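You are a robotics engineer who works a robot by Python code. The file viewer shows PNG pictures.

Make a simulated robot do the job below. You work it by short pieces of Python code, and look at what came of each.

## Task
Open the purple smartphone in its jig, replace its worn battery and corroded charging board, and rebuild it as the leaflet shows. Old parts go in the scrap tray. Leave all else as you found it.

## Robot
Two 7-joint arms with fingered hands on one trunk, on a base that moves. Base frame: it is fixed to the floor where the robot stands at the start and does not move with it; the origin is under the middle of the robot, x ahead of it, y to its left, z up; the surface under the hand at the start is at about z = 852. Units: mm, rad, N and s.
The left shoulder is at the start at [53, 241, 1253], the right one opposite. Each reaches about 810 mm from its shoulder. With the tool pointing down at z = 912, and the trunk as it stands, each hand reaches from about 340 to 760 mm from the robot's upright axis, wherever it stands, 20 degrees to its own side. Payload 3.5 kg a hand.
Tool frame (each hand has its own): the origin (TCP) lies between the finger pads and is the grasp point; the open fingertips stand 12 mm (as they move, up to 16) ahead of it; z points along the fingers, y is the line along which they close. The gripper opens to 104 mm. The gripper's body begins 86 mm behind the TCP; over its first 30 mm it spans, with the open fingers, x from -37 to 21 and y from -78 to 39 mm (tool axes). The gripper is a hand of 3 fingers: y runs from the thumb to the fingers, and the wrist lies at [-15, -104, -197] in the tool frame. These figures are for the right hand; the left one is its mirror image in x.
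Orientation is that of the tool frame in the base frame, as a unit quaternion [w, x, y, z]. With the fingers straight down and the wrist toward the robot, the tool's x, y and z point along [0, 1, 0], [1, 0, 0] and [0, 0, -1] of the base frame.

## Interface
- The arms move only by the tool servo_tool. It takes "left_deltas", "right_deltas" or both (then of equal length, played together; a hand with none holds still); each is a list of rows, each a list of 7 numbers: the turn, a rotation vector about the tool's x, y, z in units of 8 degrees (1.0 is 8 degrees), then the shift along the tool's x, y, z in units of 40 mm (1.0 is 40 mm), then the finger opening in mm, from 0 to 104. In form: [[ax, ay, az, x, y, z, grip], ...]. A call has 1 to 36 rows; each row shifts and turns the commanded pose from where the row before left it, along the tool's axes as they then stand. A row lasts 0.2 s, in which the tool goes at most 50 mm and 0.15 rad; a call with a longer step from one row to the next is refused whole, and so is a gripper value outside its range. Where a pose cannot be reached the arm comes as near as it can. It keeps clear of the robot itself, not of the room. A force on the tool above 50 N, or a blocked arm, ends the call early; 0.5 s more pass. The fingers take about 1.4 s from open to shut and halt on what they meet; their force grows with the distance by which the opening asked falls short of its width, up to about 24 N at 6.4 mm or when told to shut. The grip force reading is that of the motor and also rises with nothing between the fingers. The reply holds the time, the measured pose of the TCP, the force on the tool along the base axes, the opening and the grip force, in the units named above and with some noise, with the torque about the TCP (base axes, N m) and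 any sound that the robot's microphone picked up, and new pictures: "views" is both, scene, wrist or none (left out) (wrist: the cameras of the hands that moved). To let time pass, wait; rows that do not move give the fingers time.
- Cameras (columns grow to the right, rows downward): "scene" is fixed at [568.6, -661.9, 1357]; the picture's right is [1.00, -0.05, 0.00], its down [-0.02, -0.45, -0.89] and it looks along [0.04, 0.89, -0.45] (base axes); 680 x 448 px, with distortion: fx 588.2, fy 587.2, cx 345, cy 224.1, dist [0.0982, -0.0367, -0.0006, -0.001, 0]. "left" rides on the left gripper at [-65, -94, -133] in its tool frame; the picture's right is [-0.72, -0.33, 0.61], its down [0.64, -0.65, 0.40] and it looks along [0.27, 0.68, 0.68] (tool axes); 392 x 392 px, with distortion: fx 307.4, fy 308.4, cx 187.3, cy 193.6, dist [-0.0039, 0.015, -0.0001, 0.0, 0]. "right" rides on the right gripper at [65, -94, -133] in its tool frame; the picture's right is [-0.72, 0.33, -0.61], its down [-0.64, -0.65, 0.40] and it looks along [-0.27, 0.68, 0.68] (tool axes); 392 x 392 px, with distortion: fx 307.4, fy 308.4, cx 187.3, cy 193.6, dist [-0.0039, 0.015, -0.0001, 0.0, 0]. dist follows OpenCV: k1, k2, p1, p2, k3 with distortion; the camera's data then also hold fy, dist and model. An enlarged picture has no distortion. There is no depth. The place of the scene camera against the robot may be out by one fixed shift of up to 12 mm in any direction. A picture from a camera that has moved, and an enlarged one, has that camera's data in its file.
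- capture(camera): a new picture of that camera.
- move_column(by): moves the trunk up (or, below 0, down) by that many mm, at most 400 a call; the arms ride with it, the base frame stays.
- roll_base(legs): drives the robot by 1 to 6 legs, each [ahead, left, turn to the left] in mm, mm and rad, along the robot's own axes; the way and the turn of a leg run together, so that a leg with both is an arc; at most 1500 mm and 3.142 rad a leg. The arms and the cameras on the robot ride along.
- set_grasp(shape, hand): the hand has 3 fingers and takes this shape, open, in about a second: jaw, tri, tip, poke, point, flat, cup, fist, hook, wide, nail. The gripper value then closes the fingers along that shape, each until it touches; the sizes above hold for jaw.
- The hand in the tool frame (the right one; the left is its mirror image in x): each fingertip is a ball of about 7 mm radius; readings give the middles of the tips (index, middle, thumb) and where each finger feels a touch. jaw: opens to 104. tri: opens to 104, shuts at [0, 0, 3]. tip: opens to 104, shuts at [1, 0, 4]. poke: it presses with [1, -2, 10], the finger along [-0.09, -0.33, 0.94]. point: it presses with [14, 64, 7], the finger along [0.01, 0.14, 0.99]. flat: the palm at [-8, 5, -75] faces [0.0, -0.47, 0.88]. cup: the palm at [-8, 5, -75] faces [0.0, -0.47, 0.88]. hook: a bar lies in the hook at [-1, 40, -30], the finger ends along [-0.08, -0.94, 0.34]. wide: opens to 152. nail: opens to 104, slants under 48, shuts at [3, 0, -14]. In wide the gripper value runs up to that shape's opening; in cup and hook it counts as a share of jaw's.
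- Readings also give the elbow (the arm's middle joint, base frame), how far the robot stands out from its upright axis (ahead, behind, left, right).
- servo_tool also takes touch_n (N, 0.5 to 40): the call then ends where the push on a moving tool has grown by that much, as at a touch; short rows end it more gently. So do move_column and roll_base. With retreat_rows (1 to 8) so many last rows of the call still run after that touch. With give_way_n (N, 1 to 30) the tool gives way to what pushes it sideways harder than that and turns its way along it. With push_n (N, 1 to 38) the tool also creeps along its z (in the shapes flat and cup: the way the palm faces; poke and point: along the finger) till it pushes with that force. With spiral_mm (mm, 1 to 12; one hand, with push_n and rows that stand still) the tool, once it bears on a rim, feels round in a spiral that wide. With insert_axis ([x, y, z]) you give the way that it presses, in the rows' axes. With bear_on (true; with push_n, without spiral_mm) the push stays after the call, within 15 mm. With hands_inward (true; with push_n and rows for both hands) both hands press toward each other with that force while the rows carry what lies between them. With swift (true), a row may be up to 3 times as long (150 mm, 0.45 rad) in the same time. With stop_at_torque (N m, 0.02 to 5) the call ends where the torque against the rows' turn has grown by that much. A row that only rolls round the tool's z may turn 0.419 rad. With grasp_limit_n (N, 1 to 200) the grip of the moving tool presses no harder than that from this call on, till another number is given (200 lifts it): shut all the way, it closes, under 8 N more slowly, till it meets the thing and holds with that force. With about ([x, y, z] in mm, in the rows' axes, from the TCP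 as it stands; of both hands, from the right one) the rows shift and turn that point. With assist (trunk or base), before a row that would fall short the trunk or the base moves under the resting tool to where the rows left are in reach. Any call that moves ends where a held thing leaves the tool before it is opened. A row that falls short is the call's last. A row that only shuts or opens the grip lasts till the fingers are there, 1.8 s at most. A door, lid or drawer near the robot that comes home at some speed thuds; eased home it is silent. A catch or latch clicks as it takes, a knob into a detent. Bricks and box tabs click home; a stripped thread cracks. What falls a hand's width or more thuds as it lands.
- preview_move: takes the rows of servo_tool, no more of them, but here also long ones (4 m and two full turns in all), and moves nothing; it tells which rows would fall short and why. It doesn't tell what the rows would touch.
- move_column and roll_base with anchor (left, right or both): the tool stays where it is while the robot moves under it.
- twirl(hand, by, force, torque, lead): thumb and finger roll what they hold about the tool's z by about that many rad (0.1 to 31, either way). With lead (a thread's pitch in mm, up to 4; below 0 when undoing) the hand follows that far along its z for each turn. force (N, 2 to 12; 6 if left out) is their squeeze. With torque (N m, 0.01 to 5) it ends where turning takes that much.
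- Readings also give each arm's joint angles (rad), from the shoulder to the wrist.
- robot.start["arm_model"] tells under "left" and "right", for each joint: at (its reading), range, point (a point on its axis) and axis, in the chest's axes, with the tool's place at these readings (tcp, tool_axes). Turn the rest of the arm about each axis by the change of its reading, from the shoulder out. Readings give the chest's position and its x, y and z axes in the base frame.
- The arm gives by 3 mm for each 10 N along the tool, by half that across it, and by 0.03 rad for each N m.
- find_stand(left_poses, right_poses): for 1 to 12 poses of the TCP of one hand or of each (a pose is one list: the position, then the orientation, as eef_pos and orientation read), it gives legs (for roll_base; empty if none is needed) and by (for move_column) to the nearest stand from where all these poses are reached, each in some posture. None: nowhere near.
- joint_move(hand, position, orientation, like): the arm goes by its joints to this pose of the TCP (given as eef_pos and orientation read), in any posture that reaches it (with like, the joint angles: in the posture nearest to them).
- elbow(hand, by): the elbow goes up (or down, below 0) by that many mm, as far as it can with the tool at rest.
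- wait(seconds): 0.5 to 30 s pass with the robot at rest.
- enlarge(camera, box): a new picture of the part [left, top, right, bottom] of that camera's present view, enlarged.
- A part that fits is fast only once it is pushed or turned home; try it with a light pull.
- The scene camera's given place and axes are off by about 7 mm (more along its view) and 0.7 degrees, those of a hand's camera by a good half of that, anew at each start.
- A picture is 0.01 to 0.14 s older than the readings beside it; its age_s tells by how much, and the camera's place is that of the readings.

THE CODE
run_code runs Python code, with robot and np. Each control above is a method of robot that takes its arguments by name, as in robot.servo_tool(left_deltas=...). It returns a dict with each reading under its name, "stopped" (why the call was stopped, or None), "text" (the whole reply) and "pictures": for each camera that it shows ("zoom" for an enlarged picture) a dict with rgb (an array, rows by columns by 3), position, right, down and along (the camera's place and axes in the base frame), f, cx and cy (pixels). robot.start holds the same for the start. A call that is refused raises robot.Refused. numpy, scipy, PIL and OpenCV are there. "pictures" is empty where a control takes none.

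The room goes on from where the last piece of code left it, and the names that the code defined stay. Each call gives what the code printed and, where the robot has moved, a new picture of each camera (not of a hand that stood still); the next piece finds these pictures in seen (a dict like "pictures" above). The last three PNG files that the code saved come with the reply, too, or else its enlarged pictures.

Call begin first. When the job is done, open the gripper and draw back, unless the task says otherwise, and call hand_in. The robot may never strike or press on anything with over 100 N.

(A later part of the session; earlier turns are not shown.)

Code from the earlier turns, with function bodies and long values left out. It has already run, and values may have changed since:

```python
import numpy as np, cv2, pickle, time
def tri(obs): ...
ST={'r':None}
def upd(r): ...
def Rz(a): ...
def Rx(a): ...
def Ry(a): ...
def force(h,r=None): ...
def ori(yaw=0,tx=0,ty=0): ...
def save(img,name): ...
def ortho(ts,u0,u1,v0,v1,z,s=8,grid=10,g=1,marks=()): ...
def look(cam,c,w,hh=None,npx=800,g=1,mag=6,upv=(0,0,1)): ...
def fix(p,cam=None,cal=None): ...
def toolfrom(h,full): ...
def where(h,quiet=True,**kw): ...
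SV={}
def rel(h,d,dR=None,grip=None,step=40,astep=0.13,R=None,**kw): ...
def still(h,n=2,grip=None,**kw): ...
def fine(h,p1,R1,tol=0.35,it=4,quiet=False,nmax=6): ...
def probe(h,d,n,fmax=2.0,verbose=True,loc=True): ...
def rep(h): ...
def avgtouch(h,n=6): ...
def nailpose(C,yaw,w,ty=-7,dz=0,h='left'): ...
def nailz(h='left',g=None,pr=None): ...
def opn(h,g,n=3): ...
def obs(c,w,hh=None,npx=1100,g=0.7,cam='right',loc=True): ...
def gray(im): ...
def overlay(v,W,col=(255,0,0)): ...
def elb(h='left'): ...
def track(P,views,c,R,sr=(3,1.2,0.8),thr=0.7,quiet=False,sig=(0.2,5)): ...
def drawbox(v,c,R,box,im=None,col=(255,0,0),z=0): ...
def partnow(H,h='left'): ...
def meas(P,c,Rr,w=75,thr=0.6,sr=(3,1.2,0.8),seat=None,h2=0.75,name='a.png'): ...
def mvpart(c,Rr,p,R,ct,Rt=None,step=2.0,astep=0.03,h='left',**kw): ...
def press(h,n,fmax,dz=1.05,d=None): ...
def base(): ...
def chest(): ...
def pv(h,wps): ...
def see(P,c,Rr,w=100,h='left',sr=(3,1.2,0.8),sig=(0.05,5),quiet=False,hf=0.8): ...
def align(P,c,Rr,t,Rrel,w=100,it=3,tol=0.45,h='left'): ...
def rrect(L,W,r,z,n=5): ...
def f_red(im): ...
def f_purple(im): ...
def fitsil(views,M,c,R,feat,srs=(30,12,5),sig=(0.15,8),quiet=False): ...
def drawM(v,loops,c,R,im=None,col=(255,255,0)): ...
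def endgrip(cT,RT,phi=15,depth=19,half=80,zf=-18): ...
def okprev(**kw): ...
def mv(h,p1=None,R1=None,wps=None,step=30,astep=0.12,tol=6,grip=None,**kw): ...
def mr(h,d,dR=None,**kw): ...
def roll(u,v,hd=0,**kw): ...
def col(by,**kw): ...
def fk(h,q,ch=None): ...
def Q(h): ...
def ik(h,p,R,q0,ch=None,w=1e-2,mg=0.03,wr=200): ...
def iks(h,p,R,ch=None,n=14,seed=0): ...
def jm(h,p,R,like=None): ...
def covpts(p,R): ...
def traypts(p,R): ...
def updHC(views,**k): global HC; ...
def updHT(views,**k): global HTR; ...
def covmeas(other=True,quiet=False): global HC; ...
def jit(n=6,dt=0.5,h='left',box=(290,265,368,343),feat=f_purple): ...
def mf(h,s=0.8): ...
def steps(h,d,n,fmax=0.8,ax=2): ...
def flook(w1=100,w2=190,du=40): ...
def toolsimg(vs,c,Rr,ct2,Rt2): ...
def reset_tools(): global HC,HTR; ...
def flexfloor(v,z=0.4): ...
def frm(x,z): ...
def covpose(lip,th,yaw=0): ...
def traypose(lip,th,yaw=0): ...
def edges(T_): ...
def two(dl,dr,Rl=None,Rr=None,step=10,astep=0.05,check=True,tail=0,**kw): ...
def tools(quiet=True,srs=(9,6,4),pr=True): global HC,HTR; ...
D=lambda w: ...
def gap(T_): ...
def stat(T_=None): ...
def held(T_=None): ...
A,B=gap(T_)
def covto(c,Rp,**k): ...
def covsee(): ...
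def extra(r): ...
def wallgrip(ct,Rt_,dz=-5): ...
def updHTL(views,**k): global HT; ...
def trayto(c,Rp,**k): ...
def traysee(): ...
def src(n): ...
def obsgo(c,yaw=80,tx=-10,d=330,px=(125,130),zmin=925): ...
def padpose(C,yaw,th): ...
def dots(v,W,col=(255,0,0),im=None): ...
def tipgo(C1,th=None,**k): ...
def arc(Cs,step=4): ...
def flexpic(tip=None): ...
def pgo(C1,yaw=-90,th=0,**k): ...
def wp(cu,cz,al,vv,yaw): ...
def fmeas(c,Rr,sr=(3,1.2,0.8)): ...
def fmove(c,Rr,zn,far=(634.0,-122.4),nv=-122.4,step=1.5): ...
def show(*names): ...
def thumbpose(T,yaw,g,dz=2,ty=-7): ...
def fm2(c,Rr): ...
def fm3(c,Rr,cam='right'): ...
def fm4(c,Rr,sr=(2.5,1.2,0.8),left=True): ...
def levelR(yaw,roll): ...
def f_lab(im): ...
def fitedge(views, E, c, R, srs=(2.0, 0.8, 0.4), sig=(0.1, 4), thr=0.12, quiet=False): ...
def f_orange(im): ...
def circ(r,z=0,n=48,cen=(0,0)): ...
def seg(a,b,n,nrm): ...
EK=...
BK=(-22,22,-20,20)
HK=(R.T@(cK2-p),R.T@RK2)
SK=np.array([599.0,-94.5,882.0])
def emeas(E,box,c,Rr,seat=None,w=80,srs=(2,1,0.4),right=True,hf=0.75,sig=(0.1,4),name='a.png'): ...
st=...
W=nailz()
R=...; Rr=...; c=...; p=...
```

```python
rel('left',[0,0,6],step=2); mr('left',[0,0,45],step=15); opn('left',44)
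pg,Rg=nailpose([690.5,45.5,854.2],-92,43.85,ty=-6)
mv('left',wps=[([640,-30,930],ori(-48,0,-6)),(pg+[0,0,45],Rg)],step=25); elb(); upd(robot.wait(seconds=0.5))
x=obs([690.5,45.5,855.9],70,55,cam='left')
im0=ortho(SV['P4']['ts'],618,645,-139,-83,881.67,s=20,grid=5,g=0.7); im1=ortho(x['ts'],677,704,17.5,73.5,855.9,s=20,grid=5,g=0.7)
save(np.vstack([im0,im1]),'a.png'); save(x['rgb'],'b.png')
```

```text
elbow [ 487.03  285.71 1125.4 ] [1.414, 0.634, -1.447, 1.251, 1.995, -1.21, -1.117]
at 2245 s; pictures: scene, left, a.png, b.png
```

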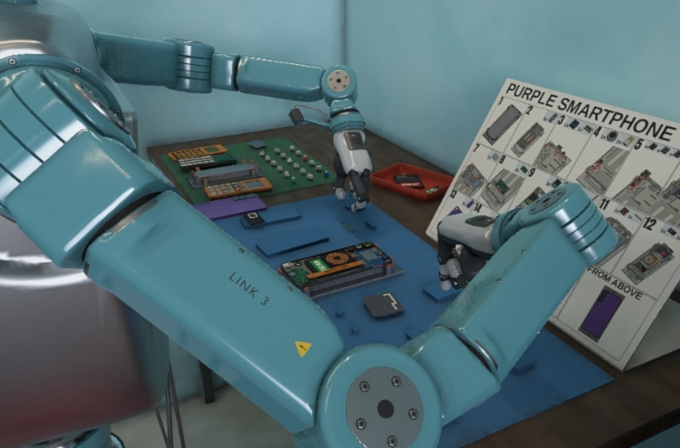

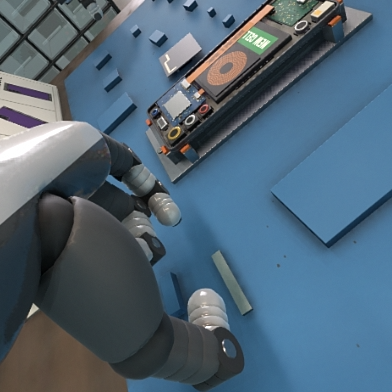

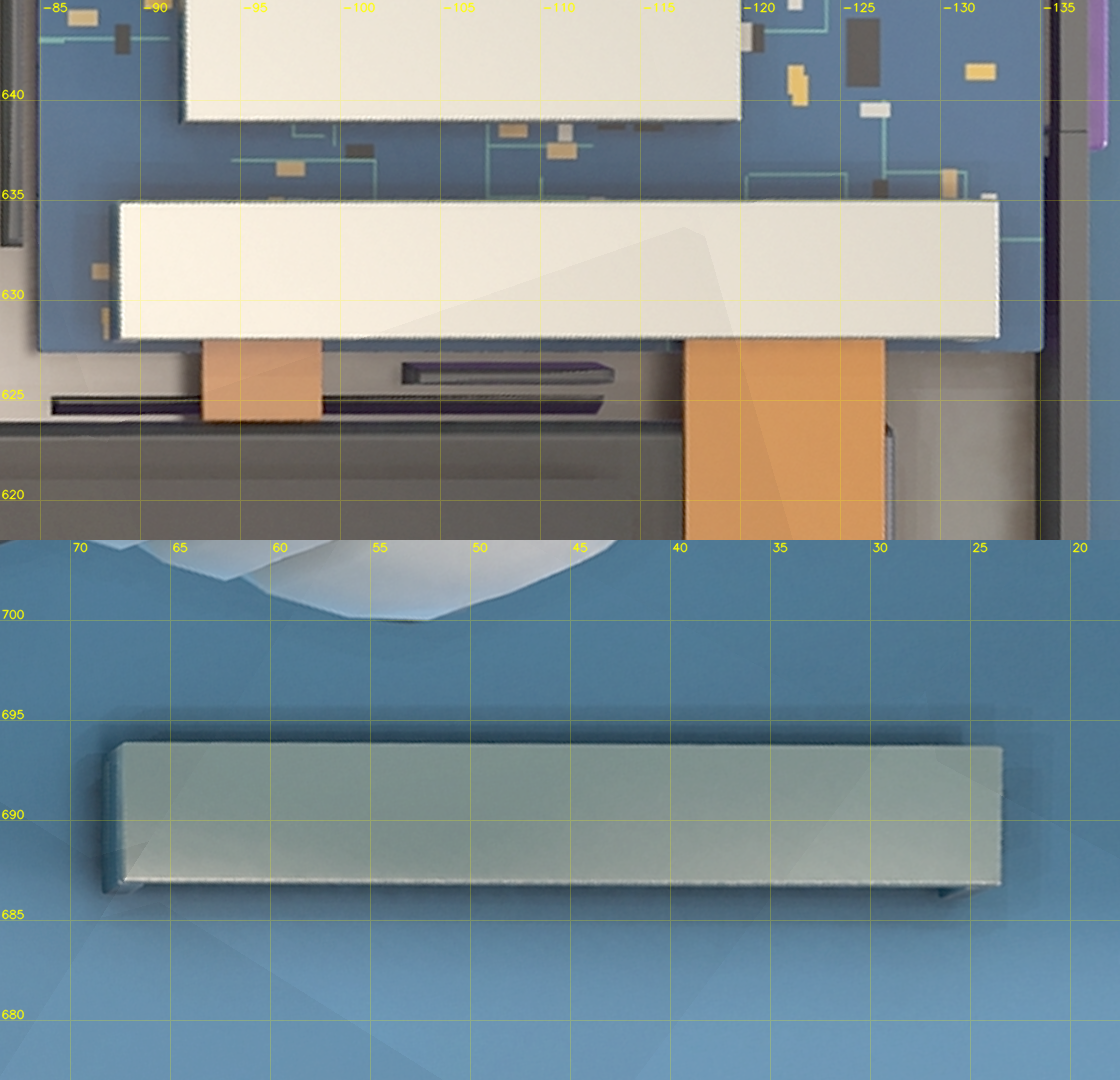

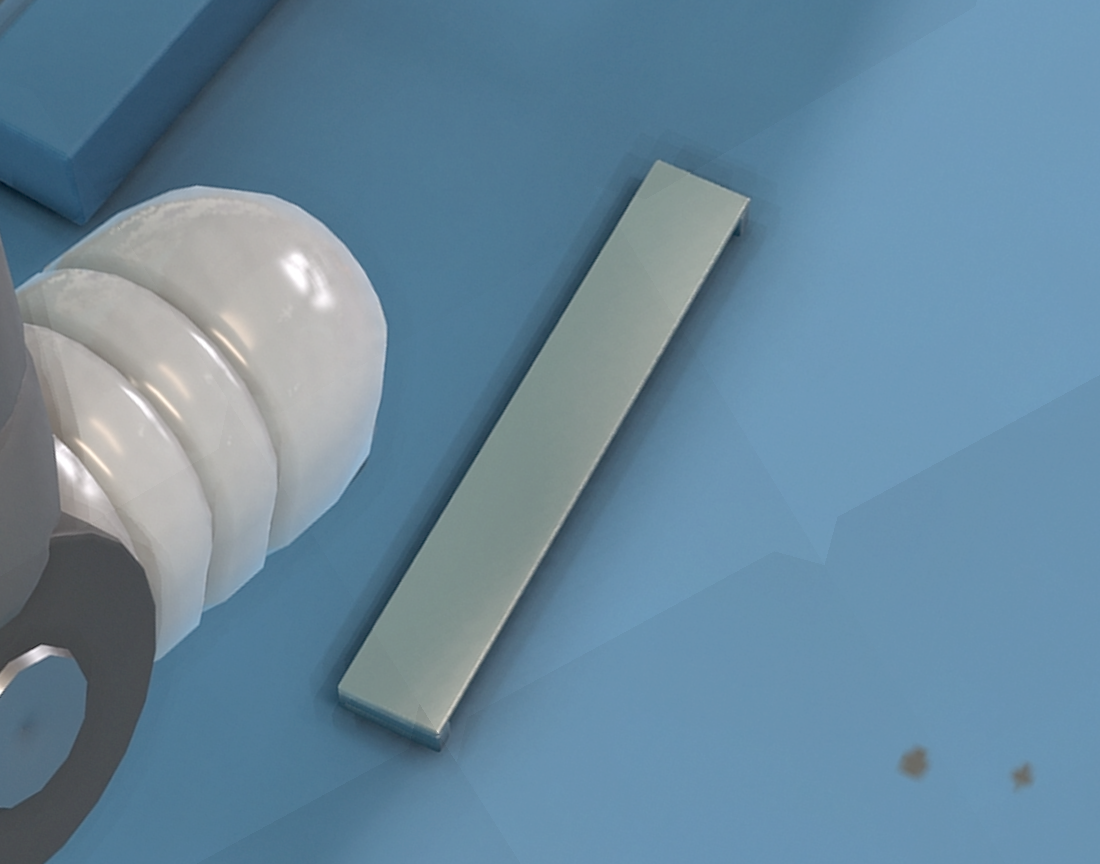

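```python
BB=(-3.4,3.4,-21.93,21.93); SB=np.array([631.52,-110.98,881.67])
EB=[(*seg([3.4,-21,0],[3.4,21,0],22,[1,0,0]),f_lab,0),(*seg([-3.4,-21,0],[-3.4,21,0],22,[-1,0,0]),f_lab,0),(*seg([-3,21.93,0],[3,21.93,0],6,[0,1,0]),f_lab,0),(*seg([-3,-21.93,0],[3,-21.93,0],6,[0,-1,0]),f_lab,0)]
cB,RB,n=fitedge([x],EB,[690.35,45.35,855.9],Rz(-0.3),srs=(0.6,0.4),sig=(0.01,0.3))
pg,Rg=nailpose([cB[0],cB[1],854.3],-92.3,43.85,ty=-6)
mv('left',pg+[0,0,20],Rg,step=15); p,R=fine('left',pg+[0,0,4.2],Rg,tol=0.45,it=4); W=nailz()
p,f=probe('left',[0,0,-1.05],int(round((W[2:,2].min()-854.3)/1.05)),0.8); W=nailz(); avgtouch('left',1)
x=obs(cB,70,55,cam='left'); s=look('scene',cB,70,40,1100,0.8); save(np.vstack([drawbox(x,cB,RB,BB,overlay(x,W)),s['rgb']]),'a.png')
```

```text
fitedge n [56] [22 22  6  6] c [689.32  47.39 859.6 ] rot [ 1.42 -1.35  0.1 ] res 0.011 sd [0.59 1.19 0.17] [0.24 0.44 0.91]
 fine left n 6 e [  1.93   0.09 -15.59] er [-0.03  0.11 -0.1 ]
 fine left n 6 e [-0.31 -0.46 -0.04] er [ 0.03  0.1  -0.14]
 fine left n 6 e [ 0.   -0.36  0.15] er [-0.23 -0.35 -0.15]
 fine left n 6 e [ 0.31  0.64 -0.16] er [-0.04  0.17  0.39]
 fine left n 6 e [-0.23 -0.16 -0.27] er [ 0.46 -0.03 -0.12]
  nails idx [685.17  23.29 858.78] [693.58  23.37 859.35] th [694.22  71.18 858.41] [685.93  71.9  859.69]
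   0 [690.    47.01 849.87] F [-0.05  0.26 -0.24] gap 42.8 None
   1 [689.99  46.97 848.87] F [ 0.34  0.22 -0.04] gap 42.8 None
   2 [689.98  46.94 847.93] F [-0.33  0.12 -0.02] gap 42.8 None
   3 [689.97  46.89 846.93] F [-0.3   0.02  0.29] gap 42.8 None
  nails idx [685.    23.07 854.59] [693.42  23.15 855.16] th [694.05  70.96 854.22] [685.76  71.68 855.51]
   idx None mid None th None F [ 0.27 -0.03  0.11] gap,gf [42.8  0.1] tips [ -0.5  28.6 -14.   -0.8 -30.2 -14.4]
at 2254 s; pictures: scene, left, a.png
```

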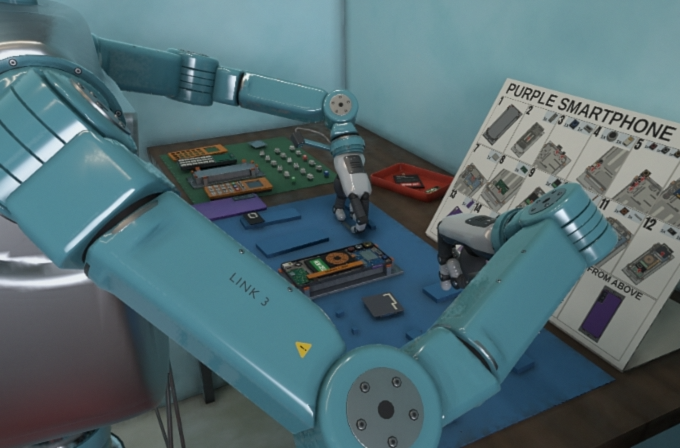

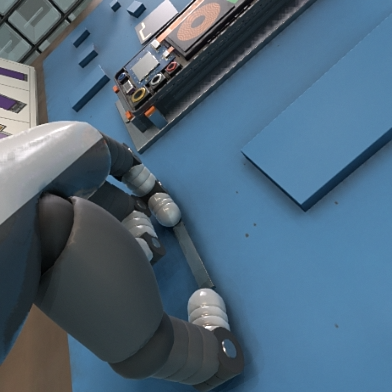

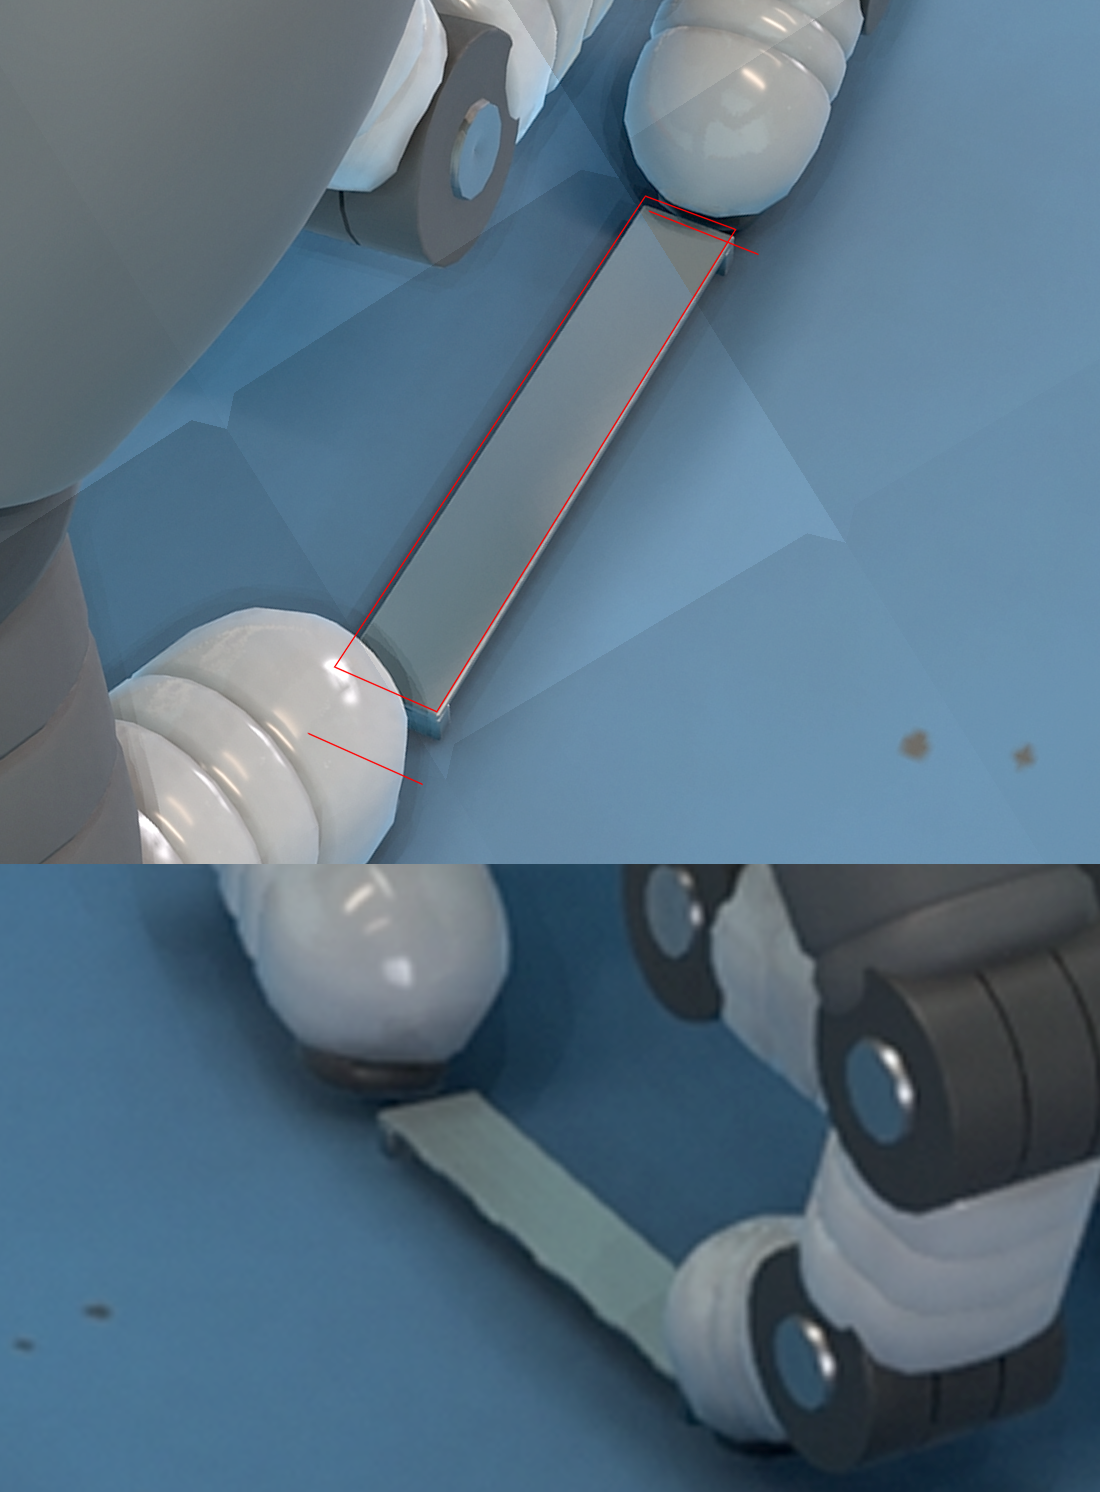

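```python
cB=np.array([690.35,45.35,855.9]); RB=Rz(-0.3)
rel('left',[0.8,-1.7,-0.1]); still('left',2); W=nailz(); print(W.mean(0)); rep('left')
x=obs(cB,70,55,cam='left'); im=drawbox(x,cB,RB,BB,overlay(x,W))
save(np.vstack([im,ortho(x['ts'],677,704,18,73,855.9,s=20,grid=5,g=0.7)]),'a.png')
```

```text
nails idx [685.65  21.04 854.7 ] [694.06  21.12 855.27] th [694.7   68.93 854.36] [686.41  69.65 855.64]
[690.21  45.18 855.  ]
   left p [691.62  44.61 846.9 ] F [-0.01 -0.13 -0.06] gap 42.8 gf 0.1 None
at 2255 s; pictures: scene, a.png
```

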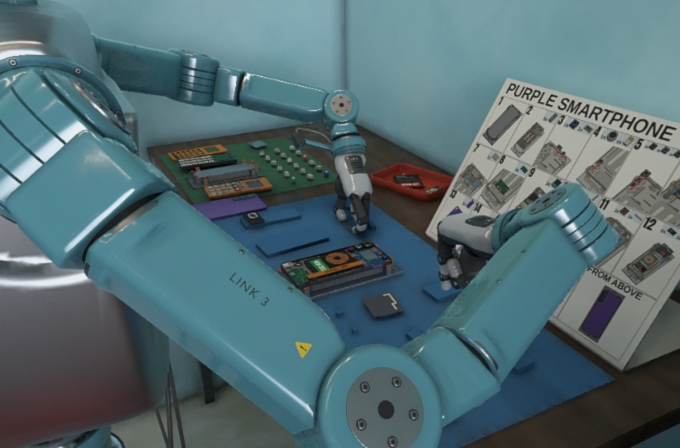

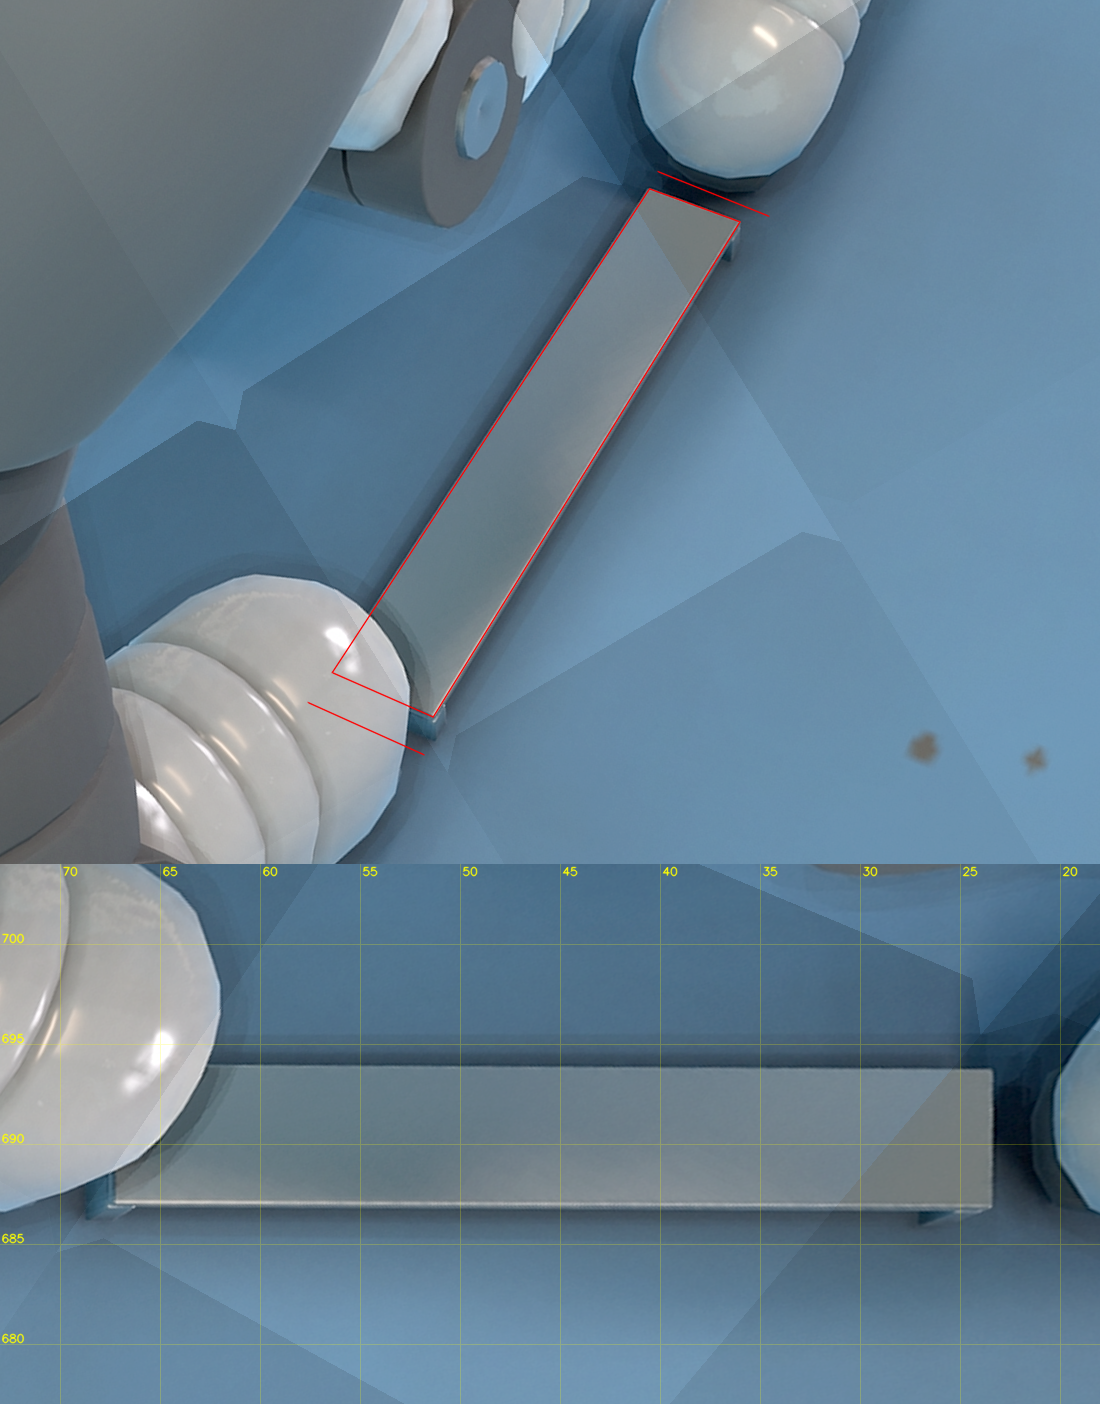

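```python
rel('left',[0.1,0.1,-0.75]); still('left',2); W=nailz(); rep('left')
if W[:2,2].max()>855.0 and force('left')[2]<0.6: rel('left',[0,0,-0.6]); still('left',2); W=nailz(); rep('left')
r=still('left',3,grip=30,grasp_limit_n=3.5); rep('left'); m=avgtouch('left',2)
if 36.5<ST['r']['left_finger_gap']<40.5:
    rel('left',[0,0,4],step=1.3); m=avgtouch('left',2)
x=obs(cB+[0,0,3],70,55,cam='left'); s=look('scene',cB+[0,0,3],70,40,1100,0.8); save(np.vstack([x['rgb'],s['rgb']]),'a.png')
```

```text
nails idx [685.64  21.18 854.66] [694.05  21.26 855.22] th [694.68  69.07 854.32] [686.39  69.79 855.6 ]
   left p [691.57  44.74 846.9 ] F [ 0.28 -0.03 -0.35] gap 42.8 gf 0.0 None
  nails idx [685.68  20.48 853.6 ] [694.09  20.56 854.16] th [694.77  69.47 853.22] [686.48  70.19 854.51]
   left p [691.77  45.2  845.1 ] F [-0.19 -0.44  0.28] gap 43.9 gf 0.1 None
   left p [691.68  45.24 845.3 ] F [-0.04 -0.18  0.84] gap 39.2 gf 3.4 [[0.7, 23.1, -7.7], None, [1.1, -21.8, -6.6]]
   idx [ 0.95 22.3  -8.  ] mid None th [  0.55 -21.9   -7.25] F [-0.27  0.21  0.67] gap,gf [39.2   3.75] tips [ -0.7  26.  -13.8  -1.8 -27.6 -15.4]
   idx [ 1.5  21.65 -8.  ] mid None th [  1.05 -21.95  -7.15] F [ 0.01 -0.03  0.26] gap,gf [37.6  3.6] tips [ -0.7  26.  -13.8  -1.8 -27.6 -15.4]
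at 2262 s; pictures: scene, left, a.png
```

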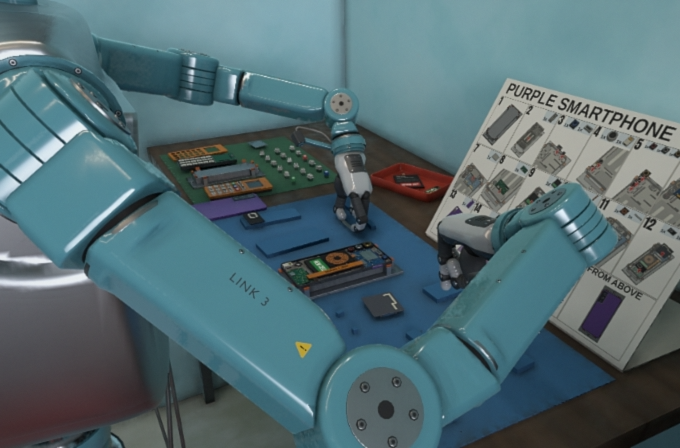

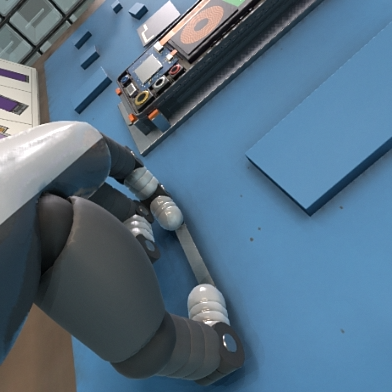

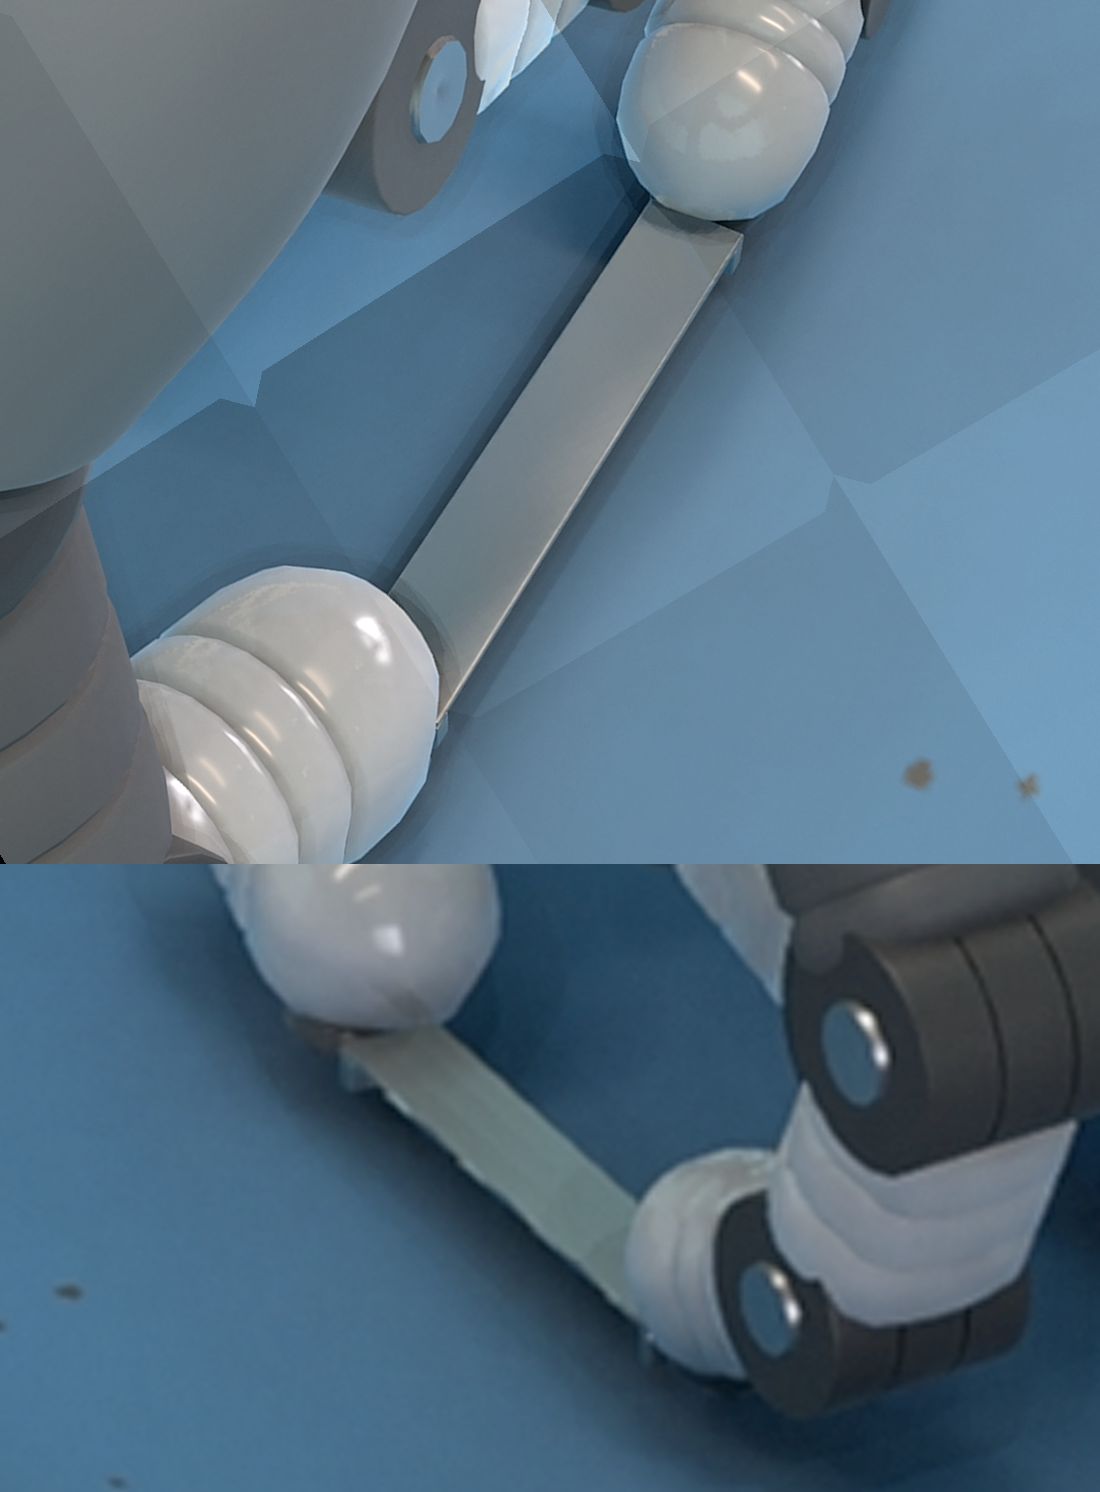

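```python
p,R,n=where('left'); c=np.array([690.35,45.35,859.6]); print(R.T@(c-p)); HB=(R.T@(c-p),R.T@RB)
obsgo([628,-111,885],50,-18,320,(120,125))
st=None
for tgt in ([686,35,866],[660,-15,888],SB+[0,0,8]):
    if st: break
    c,Rr,p,R=partnow(HB); c,Rr,st=mvpart(c,Rr,p,R,tgt,np.eye(3),step=5,astep=0.02); elb()
if not st:
    c,Rr,p,R=partnow(HB); c,Rr,p,R=emeas(EB,BB,c,Rr,SB,w=70,srs=(1.5,0.8,0.4))
```

```text
[ -1.2   -0.31 -10.16]
observer tcp [ 583.79 -279.1   927.39] cam [ 450.12 -337.28 1024.83]
   elbow [ 287.9  -586.48 1008.3 ] [0.229, 0.915, -0.283, 2.334, 1.059, -0.944, -0.099]
   left p [687.92  34.98 856.  ] F [0.08 0.22 0.02] gap 37.6 gf 3.3 [[2.5, 21.7, -8.3], None, [1.5, -21.8, -6.9]]
   elbow [ 490.06  274.46 1108.5 ] [1.365, 0.599, -1.477, 1.223, 1.979, -1.145, -1.138]
   left p [661.19 -15.82 878.9 ] F [-0.18 -0.3   0.11] gap 37.6 gf 3.5 [[1.7, 21.7, -6.2], None, [1.7, -21.5, -6.6]]
   elbow [ 494.89  271.07 1121.  ] [1.414, 0.585, -1.524, 1.41, 1.929, -1.059, -0.93]
   left p [ 633.81 -110.78  877.2 ] F [ 0.06  0.11 -0.1 ] gap 37.6 gf 3.9 [[1.1, 22.1, -7.2], None, [1.6, -22.5, -7.8]]
   elbow [ 519.85  222.67 1120.7 ] [1.436, 0.401, -1.581, 1.464, 1.817, -0.951, -0.684]
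fitedge n [43 29] [26 42  0  4] c [ 631.26 -110.07  887.41] rot [  0.89 -13.96  -1.27] res 0.023 sd [0.12 0.5  0.07] [0.02 0.06 0.03]
at 2274 s; pictures: scene, right, left, a.png
```

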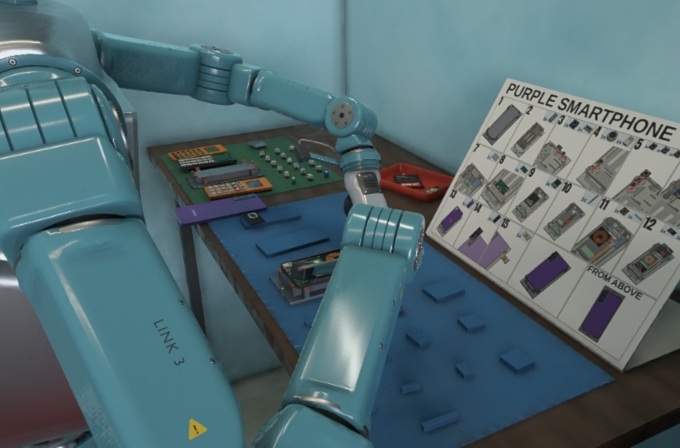

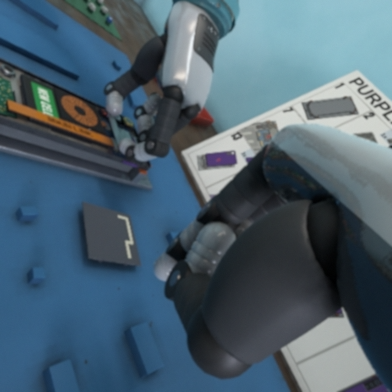

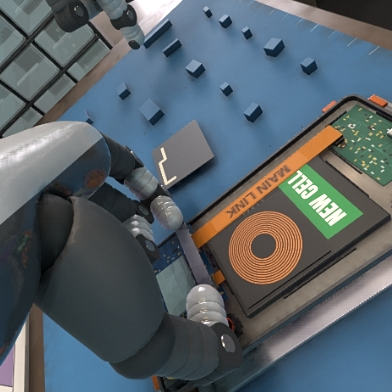

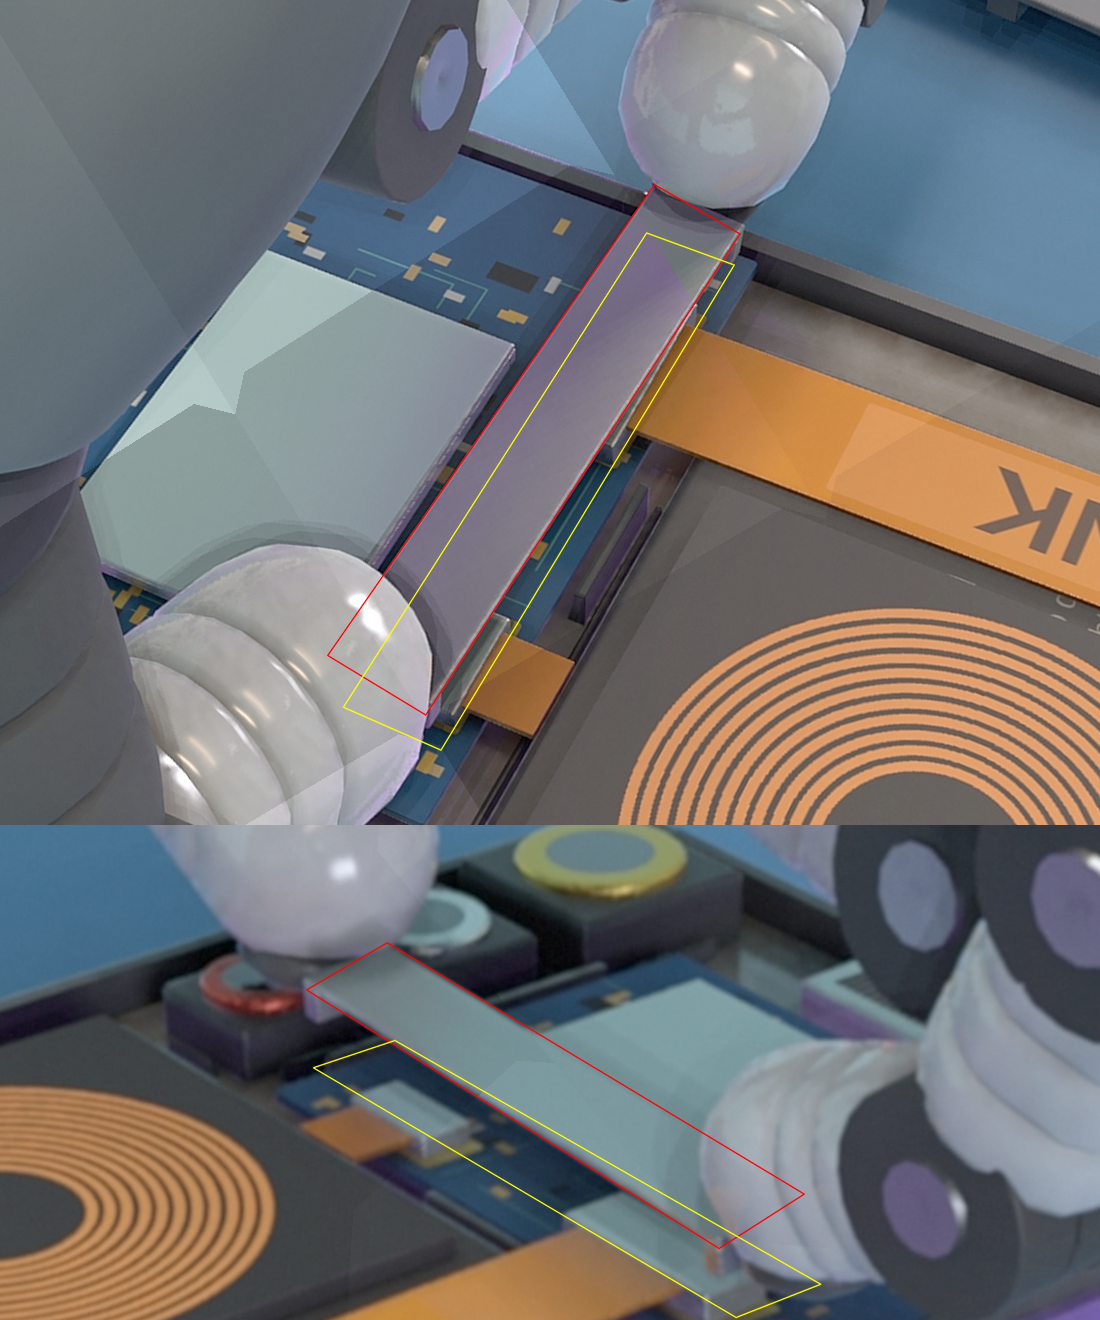

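```python
v1=obs([631,-111,887],62,48,cam='left',npx=1200); v2=obs([631,-111,886],62,30,npx=1200)
EB=[(*seg([3.4,-17,0],[3.4,17,0],22,[1,0,0]),f_lab,0),(*seg([-3.4,-19,-0.5],[-3.4,19,-0.5],22,[-1,0,0]),f_lab,0),(*seg([-3,21.93,0],[3,21.93,0],6,[0,1,0]),f_lab,0),(*seg([-3,-21.93,0],[3,-21.93,0],6,[0,-1,0]),f_lab,0)]
c,Rr,n=fitedge([v1,v2],EB,[631.2,-110.3,887.6],Rz(-1.2),srs=(0.8,0.4),sig=(0.01,2))
def drawB(v,c,Rr):
    im=drawbox(v,c,Rr,BB); return drawbox(v,c,Rr,(-3.4,3.4,20.93,21.93),drawbox(v,c,Rr,(-3.4,3.4,-21.93,-20.93),im,z=-2.9),z=-2.9)
save(np.vstack([drawB(v1,c,Rr),drawB(v2,c,Rr)]),'a.png'); save(np.vstack([v1['rgb'],v2['rgb']]),'b.png')
```

```text
fitedge n [48 31] [29 43  1  6] c [ 631.16 -109.87  887.75] rot [ 0.68 -9.98 -1.34] res 0.026 sd [0.23 0.55 0.1 ] [0.02 0.13 0.04]
at 2274 s; pictures: a.png, b.png
```

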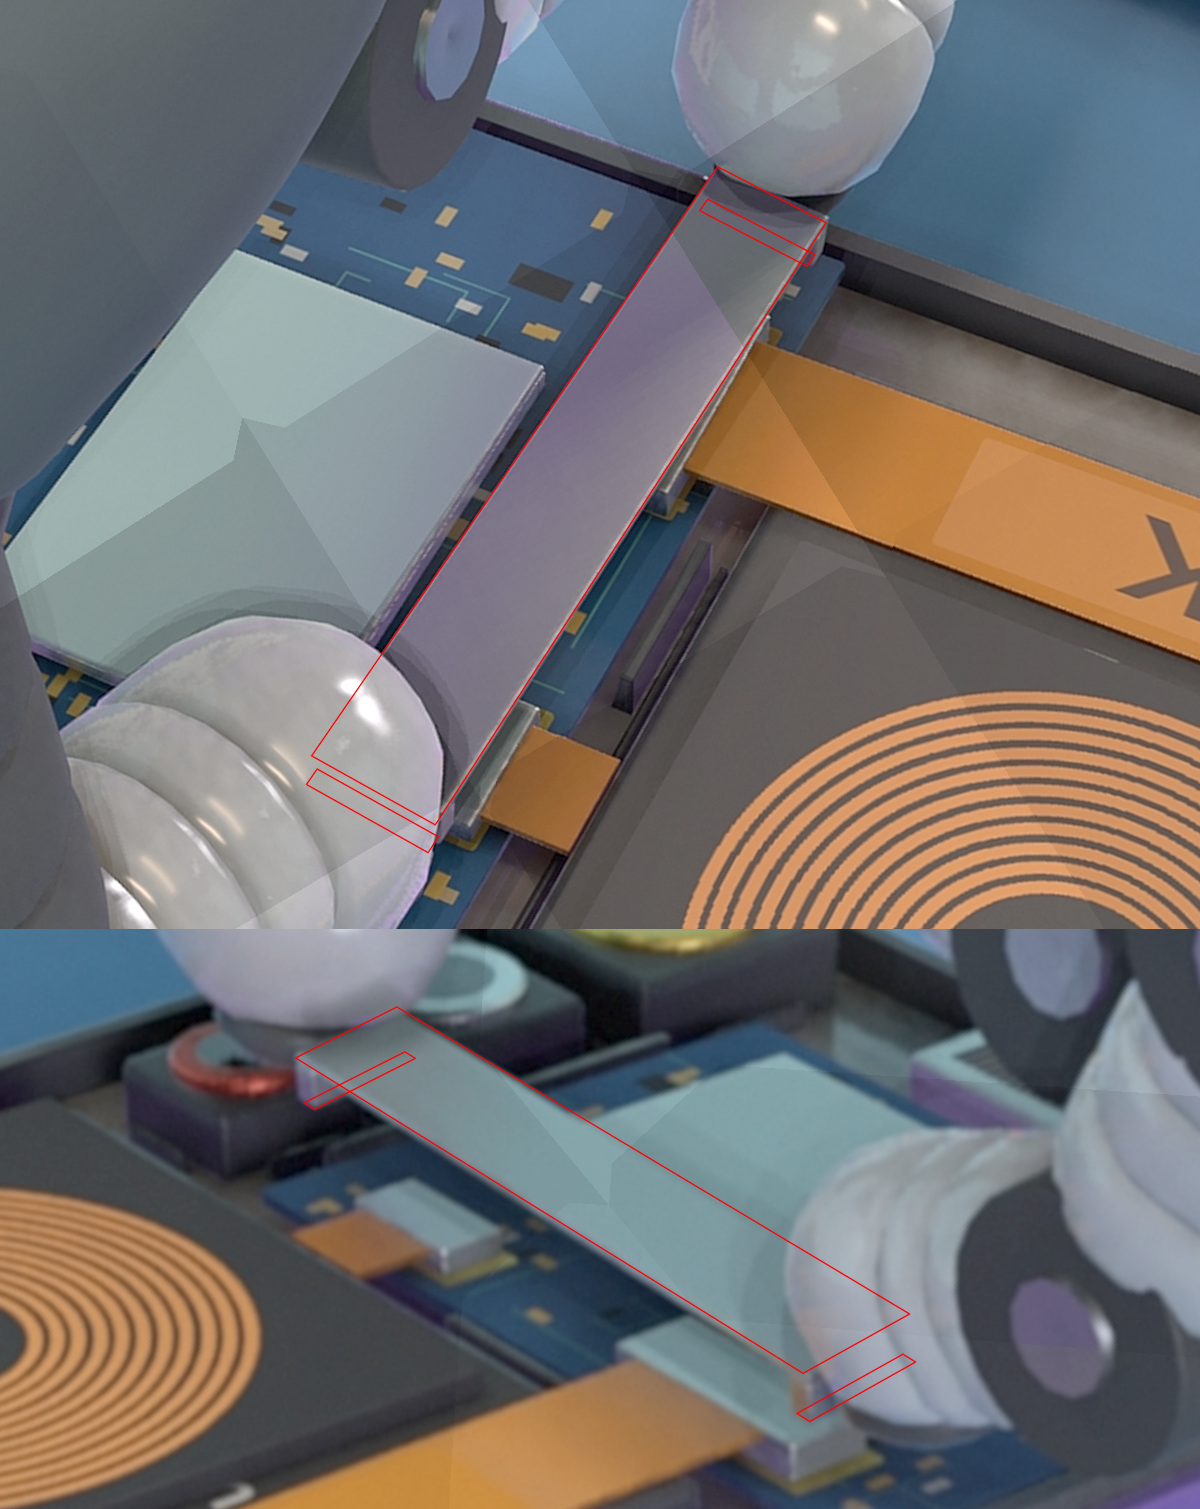

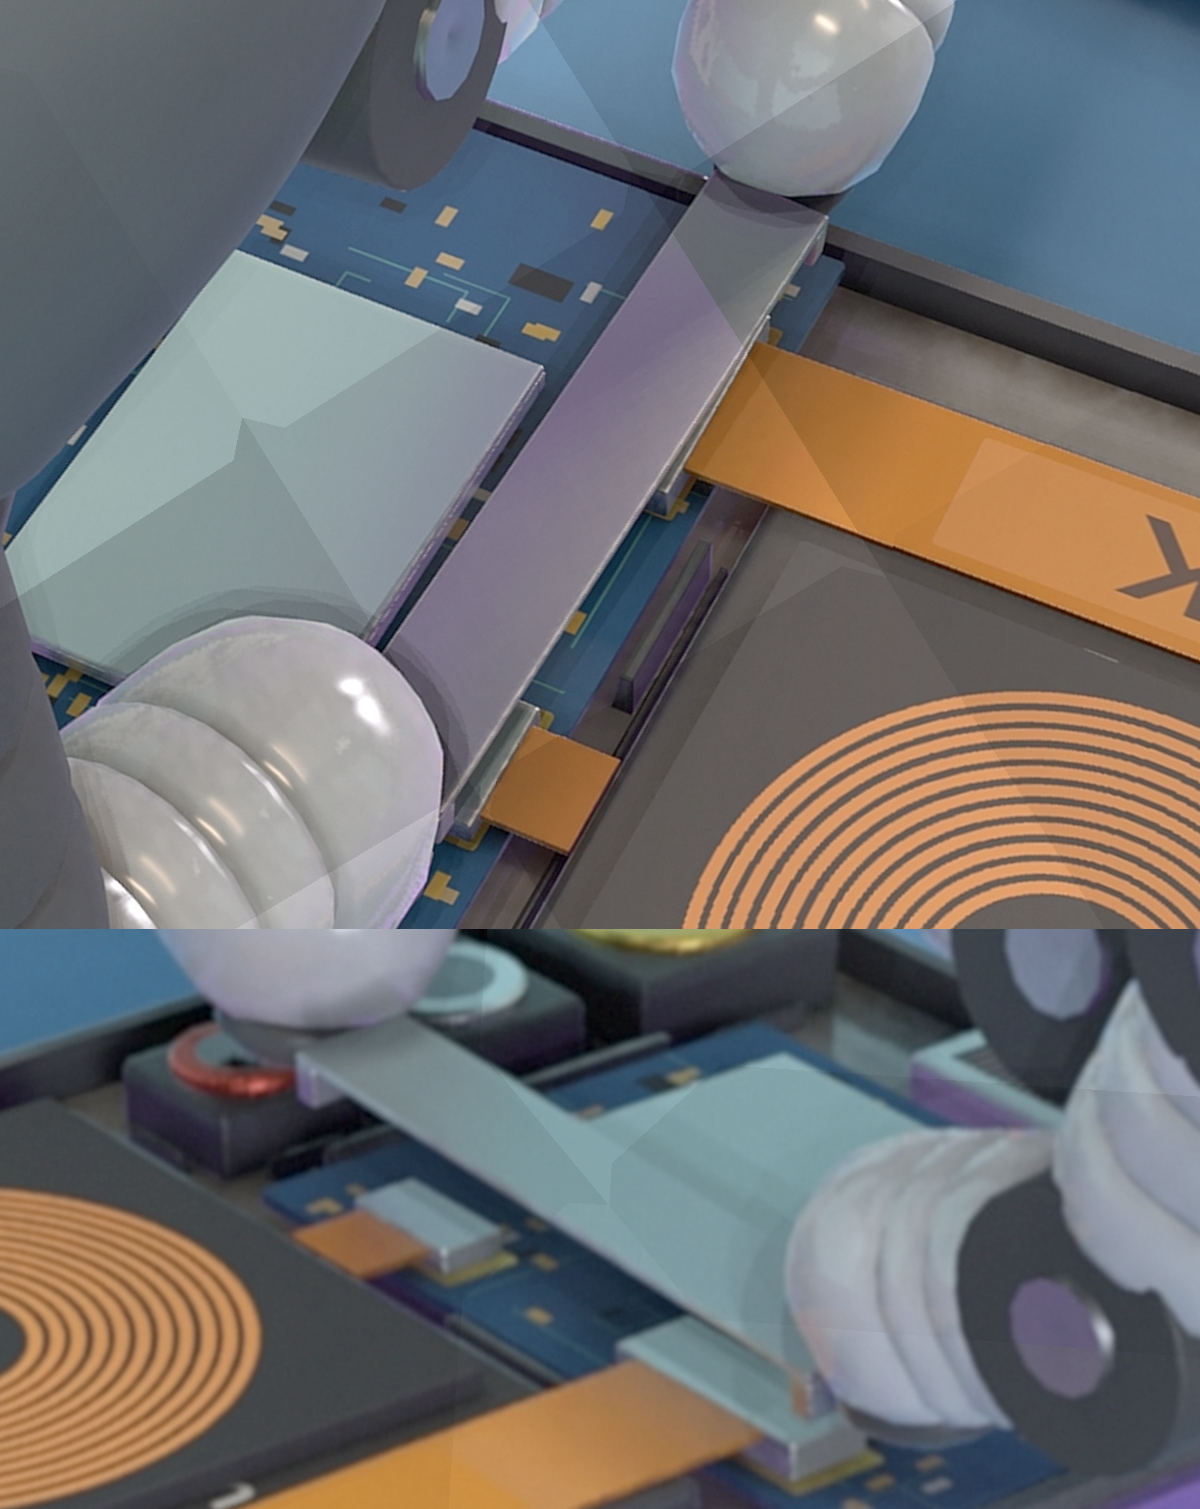

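```python
show('tri','onz')
A=tri((v1,(441,812)),(v2,(298,126))); B=tri((v1,(828,217)),(v2,(797,438))); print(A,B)
p,R=toolfrom('left',fix(v1['ts'][0])); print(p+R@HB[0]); nailz(pr=(p,R))
```

```text
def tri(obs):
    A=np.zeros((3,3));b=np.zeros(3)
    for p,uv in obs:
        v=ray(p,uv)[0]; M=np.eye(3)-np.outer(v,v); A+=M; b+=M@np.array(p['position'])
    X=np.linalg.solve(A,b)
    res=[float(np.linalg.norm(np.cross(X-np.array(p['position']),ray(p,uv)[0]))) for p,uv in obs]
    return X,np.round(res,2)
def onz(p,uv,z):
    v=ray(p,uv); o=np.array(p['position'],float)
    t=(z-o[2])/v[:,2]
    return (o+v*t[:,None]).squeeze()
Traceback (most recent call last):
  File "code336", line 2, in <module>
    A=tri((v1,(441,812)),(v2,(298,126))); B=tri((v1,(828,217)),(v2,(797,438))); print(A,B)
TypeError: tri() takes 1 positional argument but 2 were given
at 2274 s; pictures: none, as the robot has not moved
```

```python
A=tri([(v1,(441,812)),(v2,(298,126))]); B=tri([(v1,(828,217)),(v2,(797,438))]); print(A,B,np.linalg.norm(A[0]-B[0]))
p,R=toolfrom('left',fix(v1['ts'][0])); print(p+R@HB[0]); nailz(pr=(p,R))
```

```text
(array([628.19, -88.37, 887.85]), array([0.05, 0.05])) (array([ 627.12, -131.66,  887.3 ]), array([0.11, 0.11])) 43.303767447243715
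[ 631.36 -110.44  888.6 ]
  nails idx [ 626.37 -131.81  886.2 ] [ 634.79 -131.74  886.76] th [635.25 -89.12 885.89] [626.96 -88.4  887.18]
at 2274 s; pictures: none, as the robot has not moved
```

```python
c=np.array([631.08,-110.05,887.8]); Rr=Rz(-1.38)@Rx(0.7)@Ry(-6)
c,Rr,st=mvpart(c,Rr,p,R,SB+[0,0,3.0],Ry(-3),step=1.6)
def bmeas(c,Rr):
    v1=obs(c,62,48,cam='left',npx=1200); v2=obs(c,62,30,npx=1200)
    c,Rr,n=fitedge([v1,v2],EB,c,Rr,srs=(1.2,0.7,0.4),sig=(0.01,2))
    D=lambda v:drawbox(v,SB,np.eye(3),BB,drawB(v,c,Rr),(255,255,0))
    save(np.vstack([D(v1),D(v2)]),'a.png'); p,R=toolfrom('left',fix(v1['ts'][0])); nailz(pr=(p,R)); return c,Rr,p,R
c,Rr,p,R=bmeas(c,Rr)
```

```text
left p [ 633.01 -112.29  876.1 ] F [ 0.32 -0.1   0.04] gap 37.6 gf 3.8 [[2.4, 22.4, -6.2], None, [2.0, -22.4, -7.0]]
fitedge n [49 27] [25 43  2  6] c [ 631.34 -111.22  884.7 ] rot [ 0.77 -5.63  0.48] res 0.029 sd [0.17 0.59 0.09] [0.02 0.11 0.03]
  nails idx [ 627.03 -132.95  883.81] [ 635.45 -132.64  883.93] th [634.63 -90.04 882.73] [626.4  -89.54 884.45]
at 2275 s; pictures: scene, left, a.png
```

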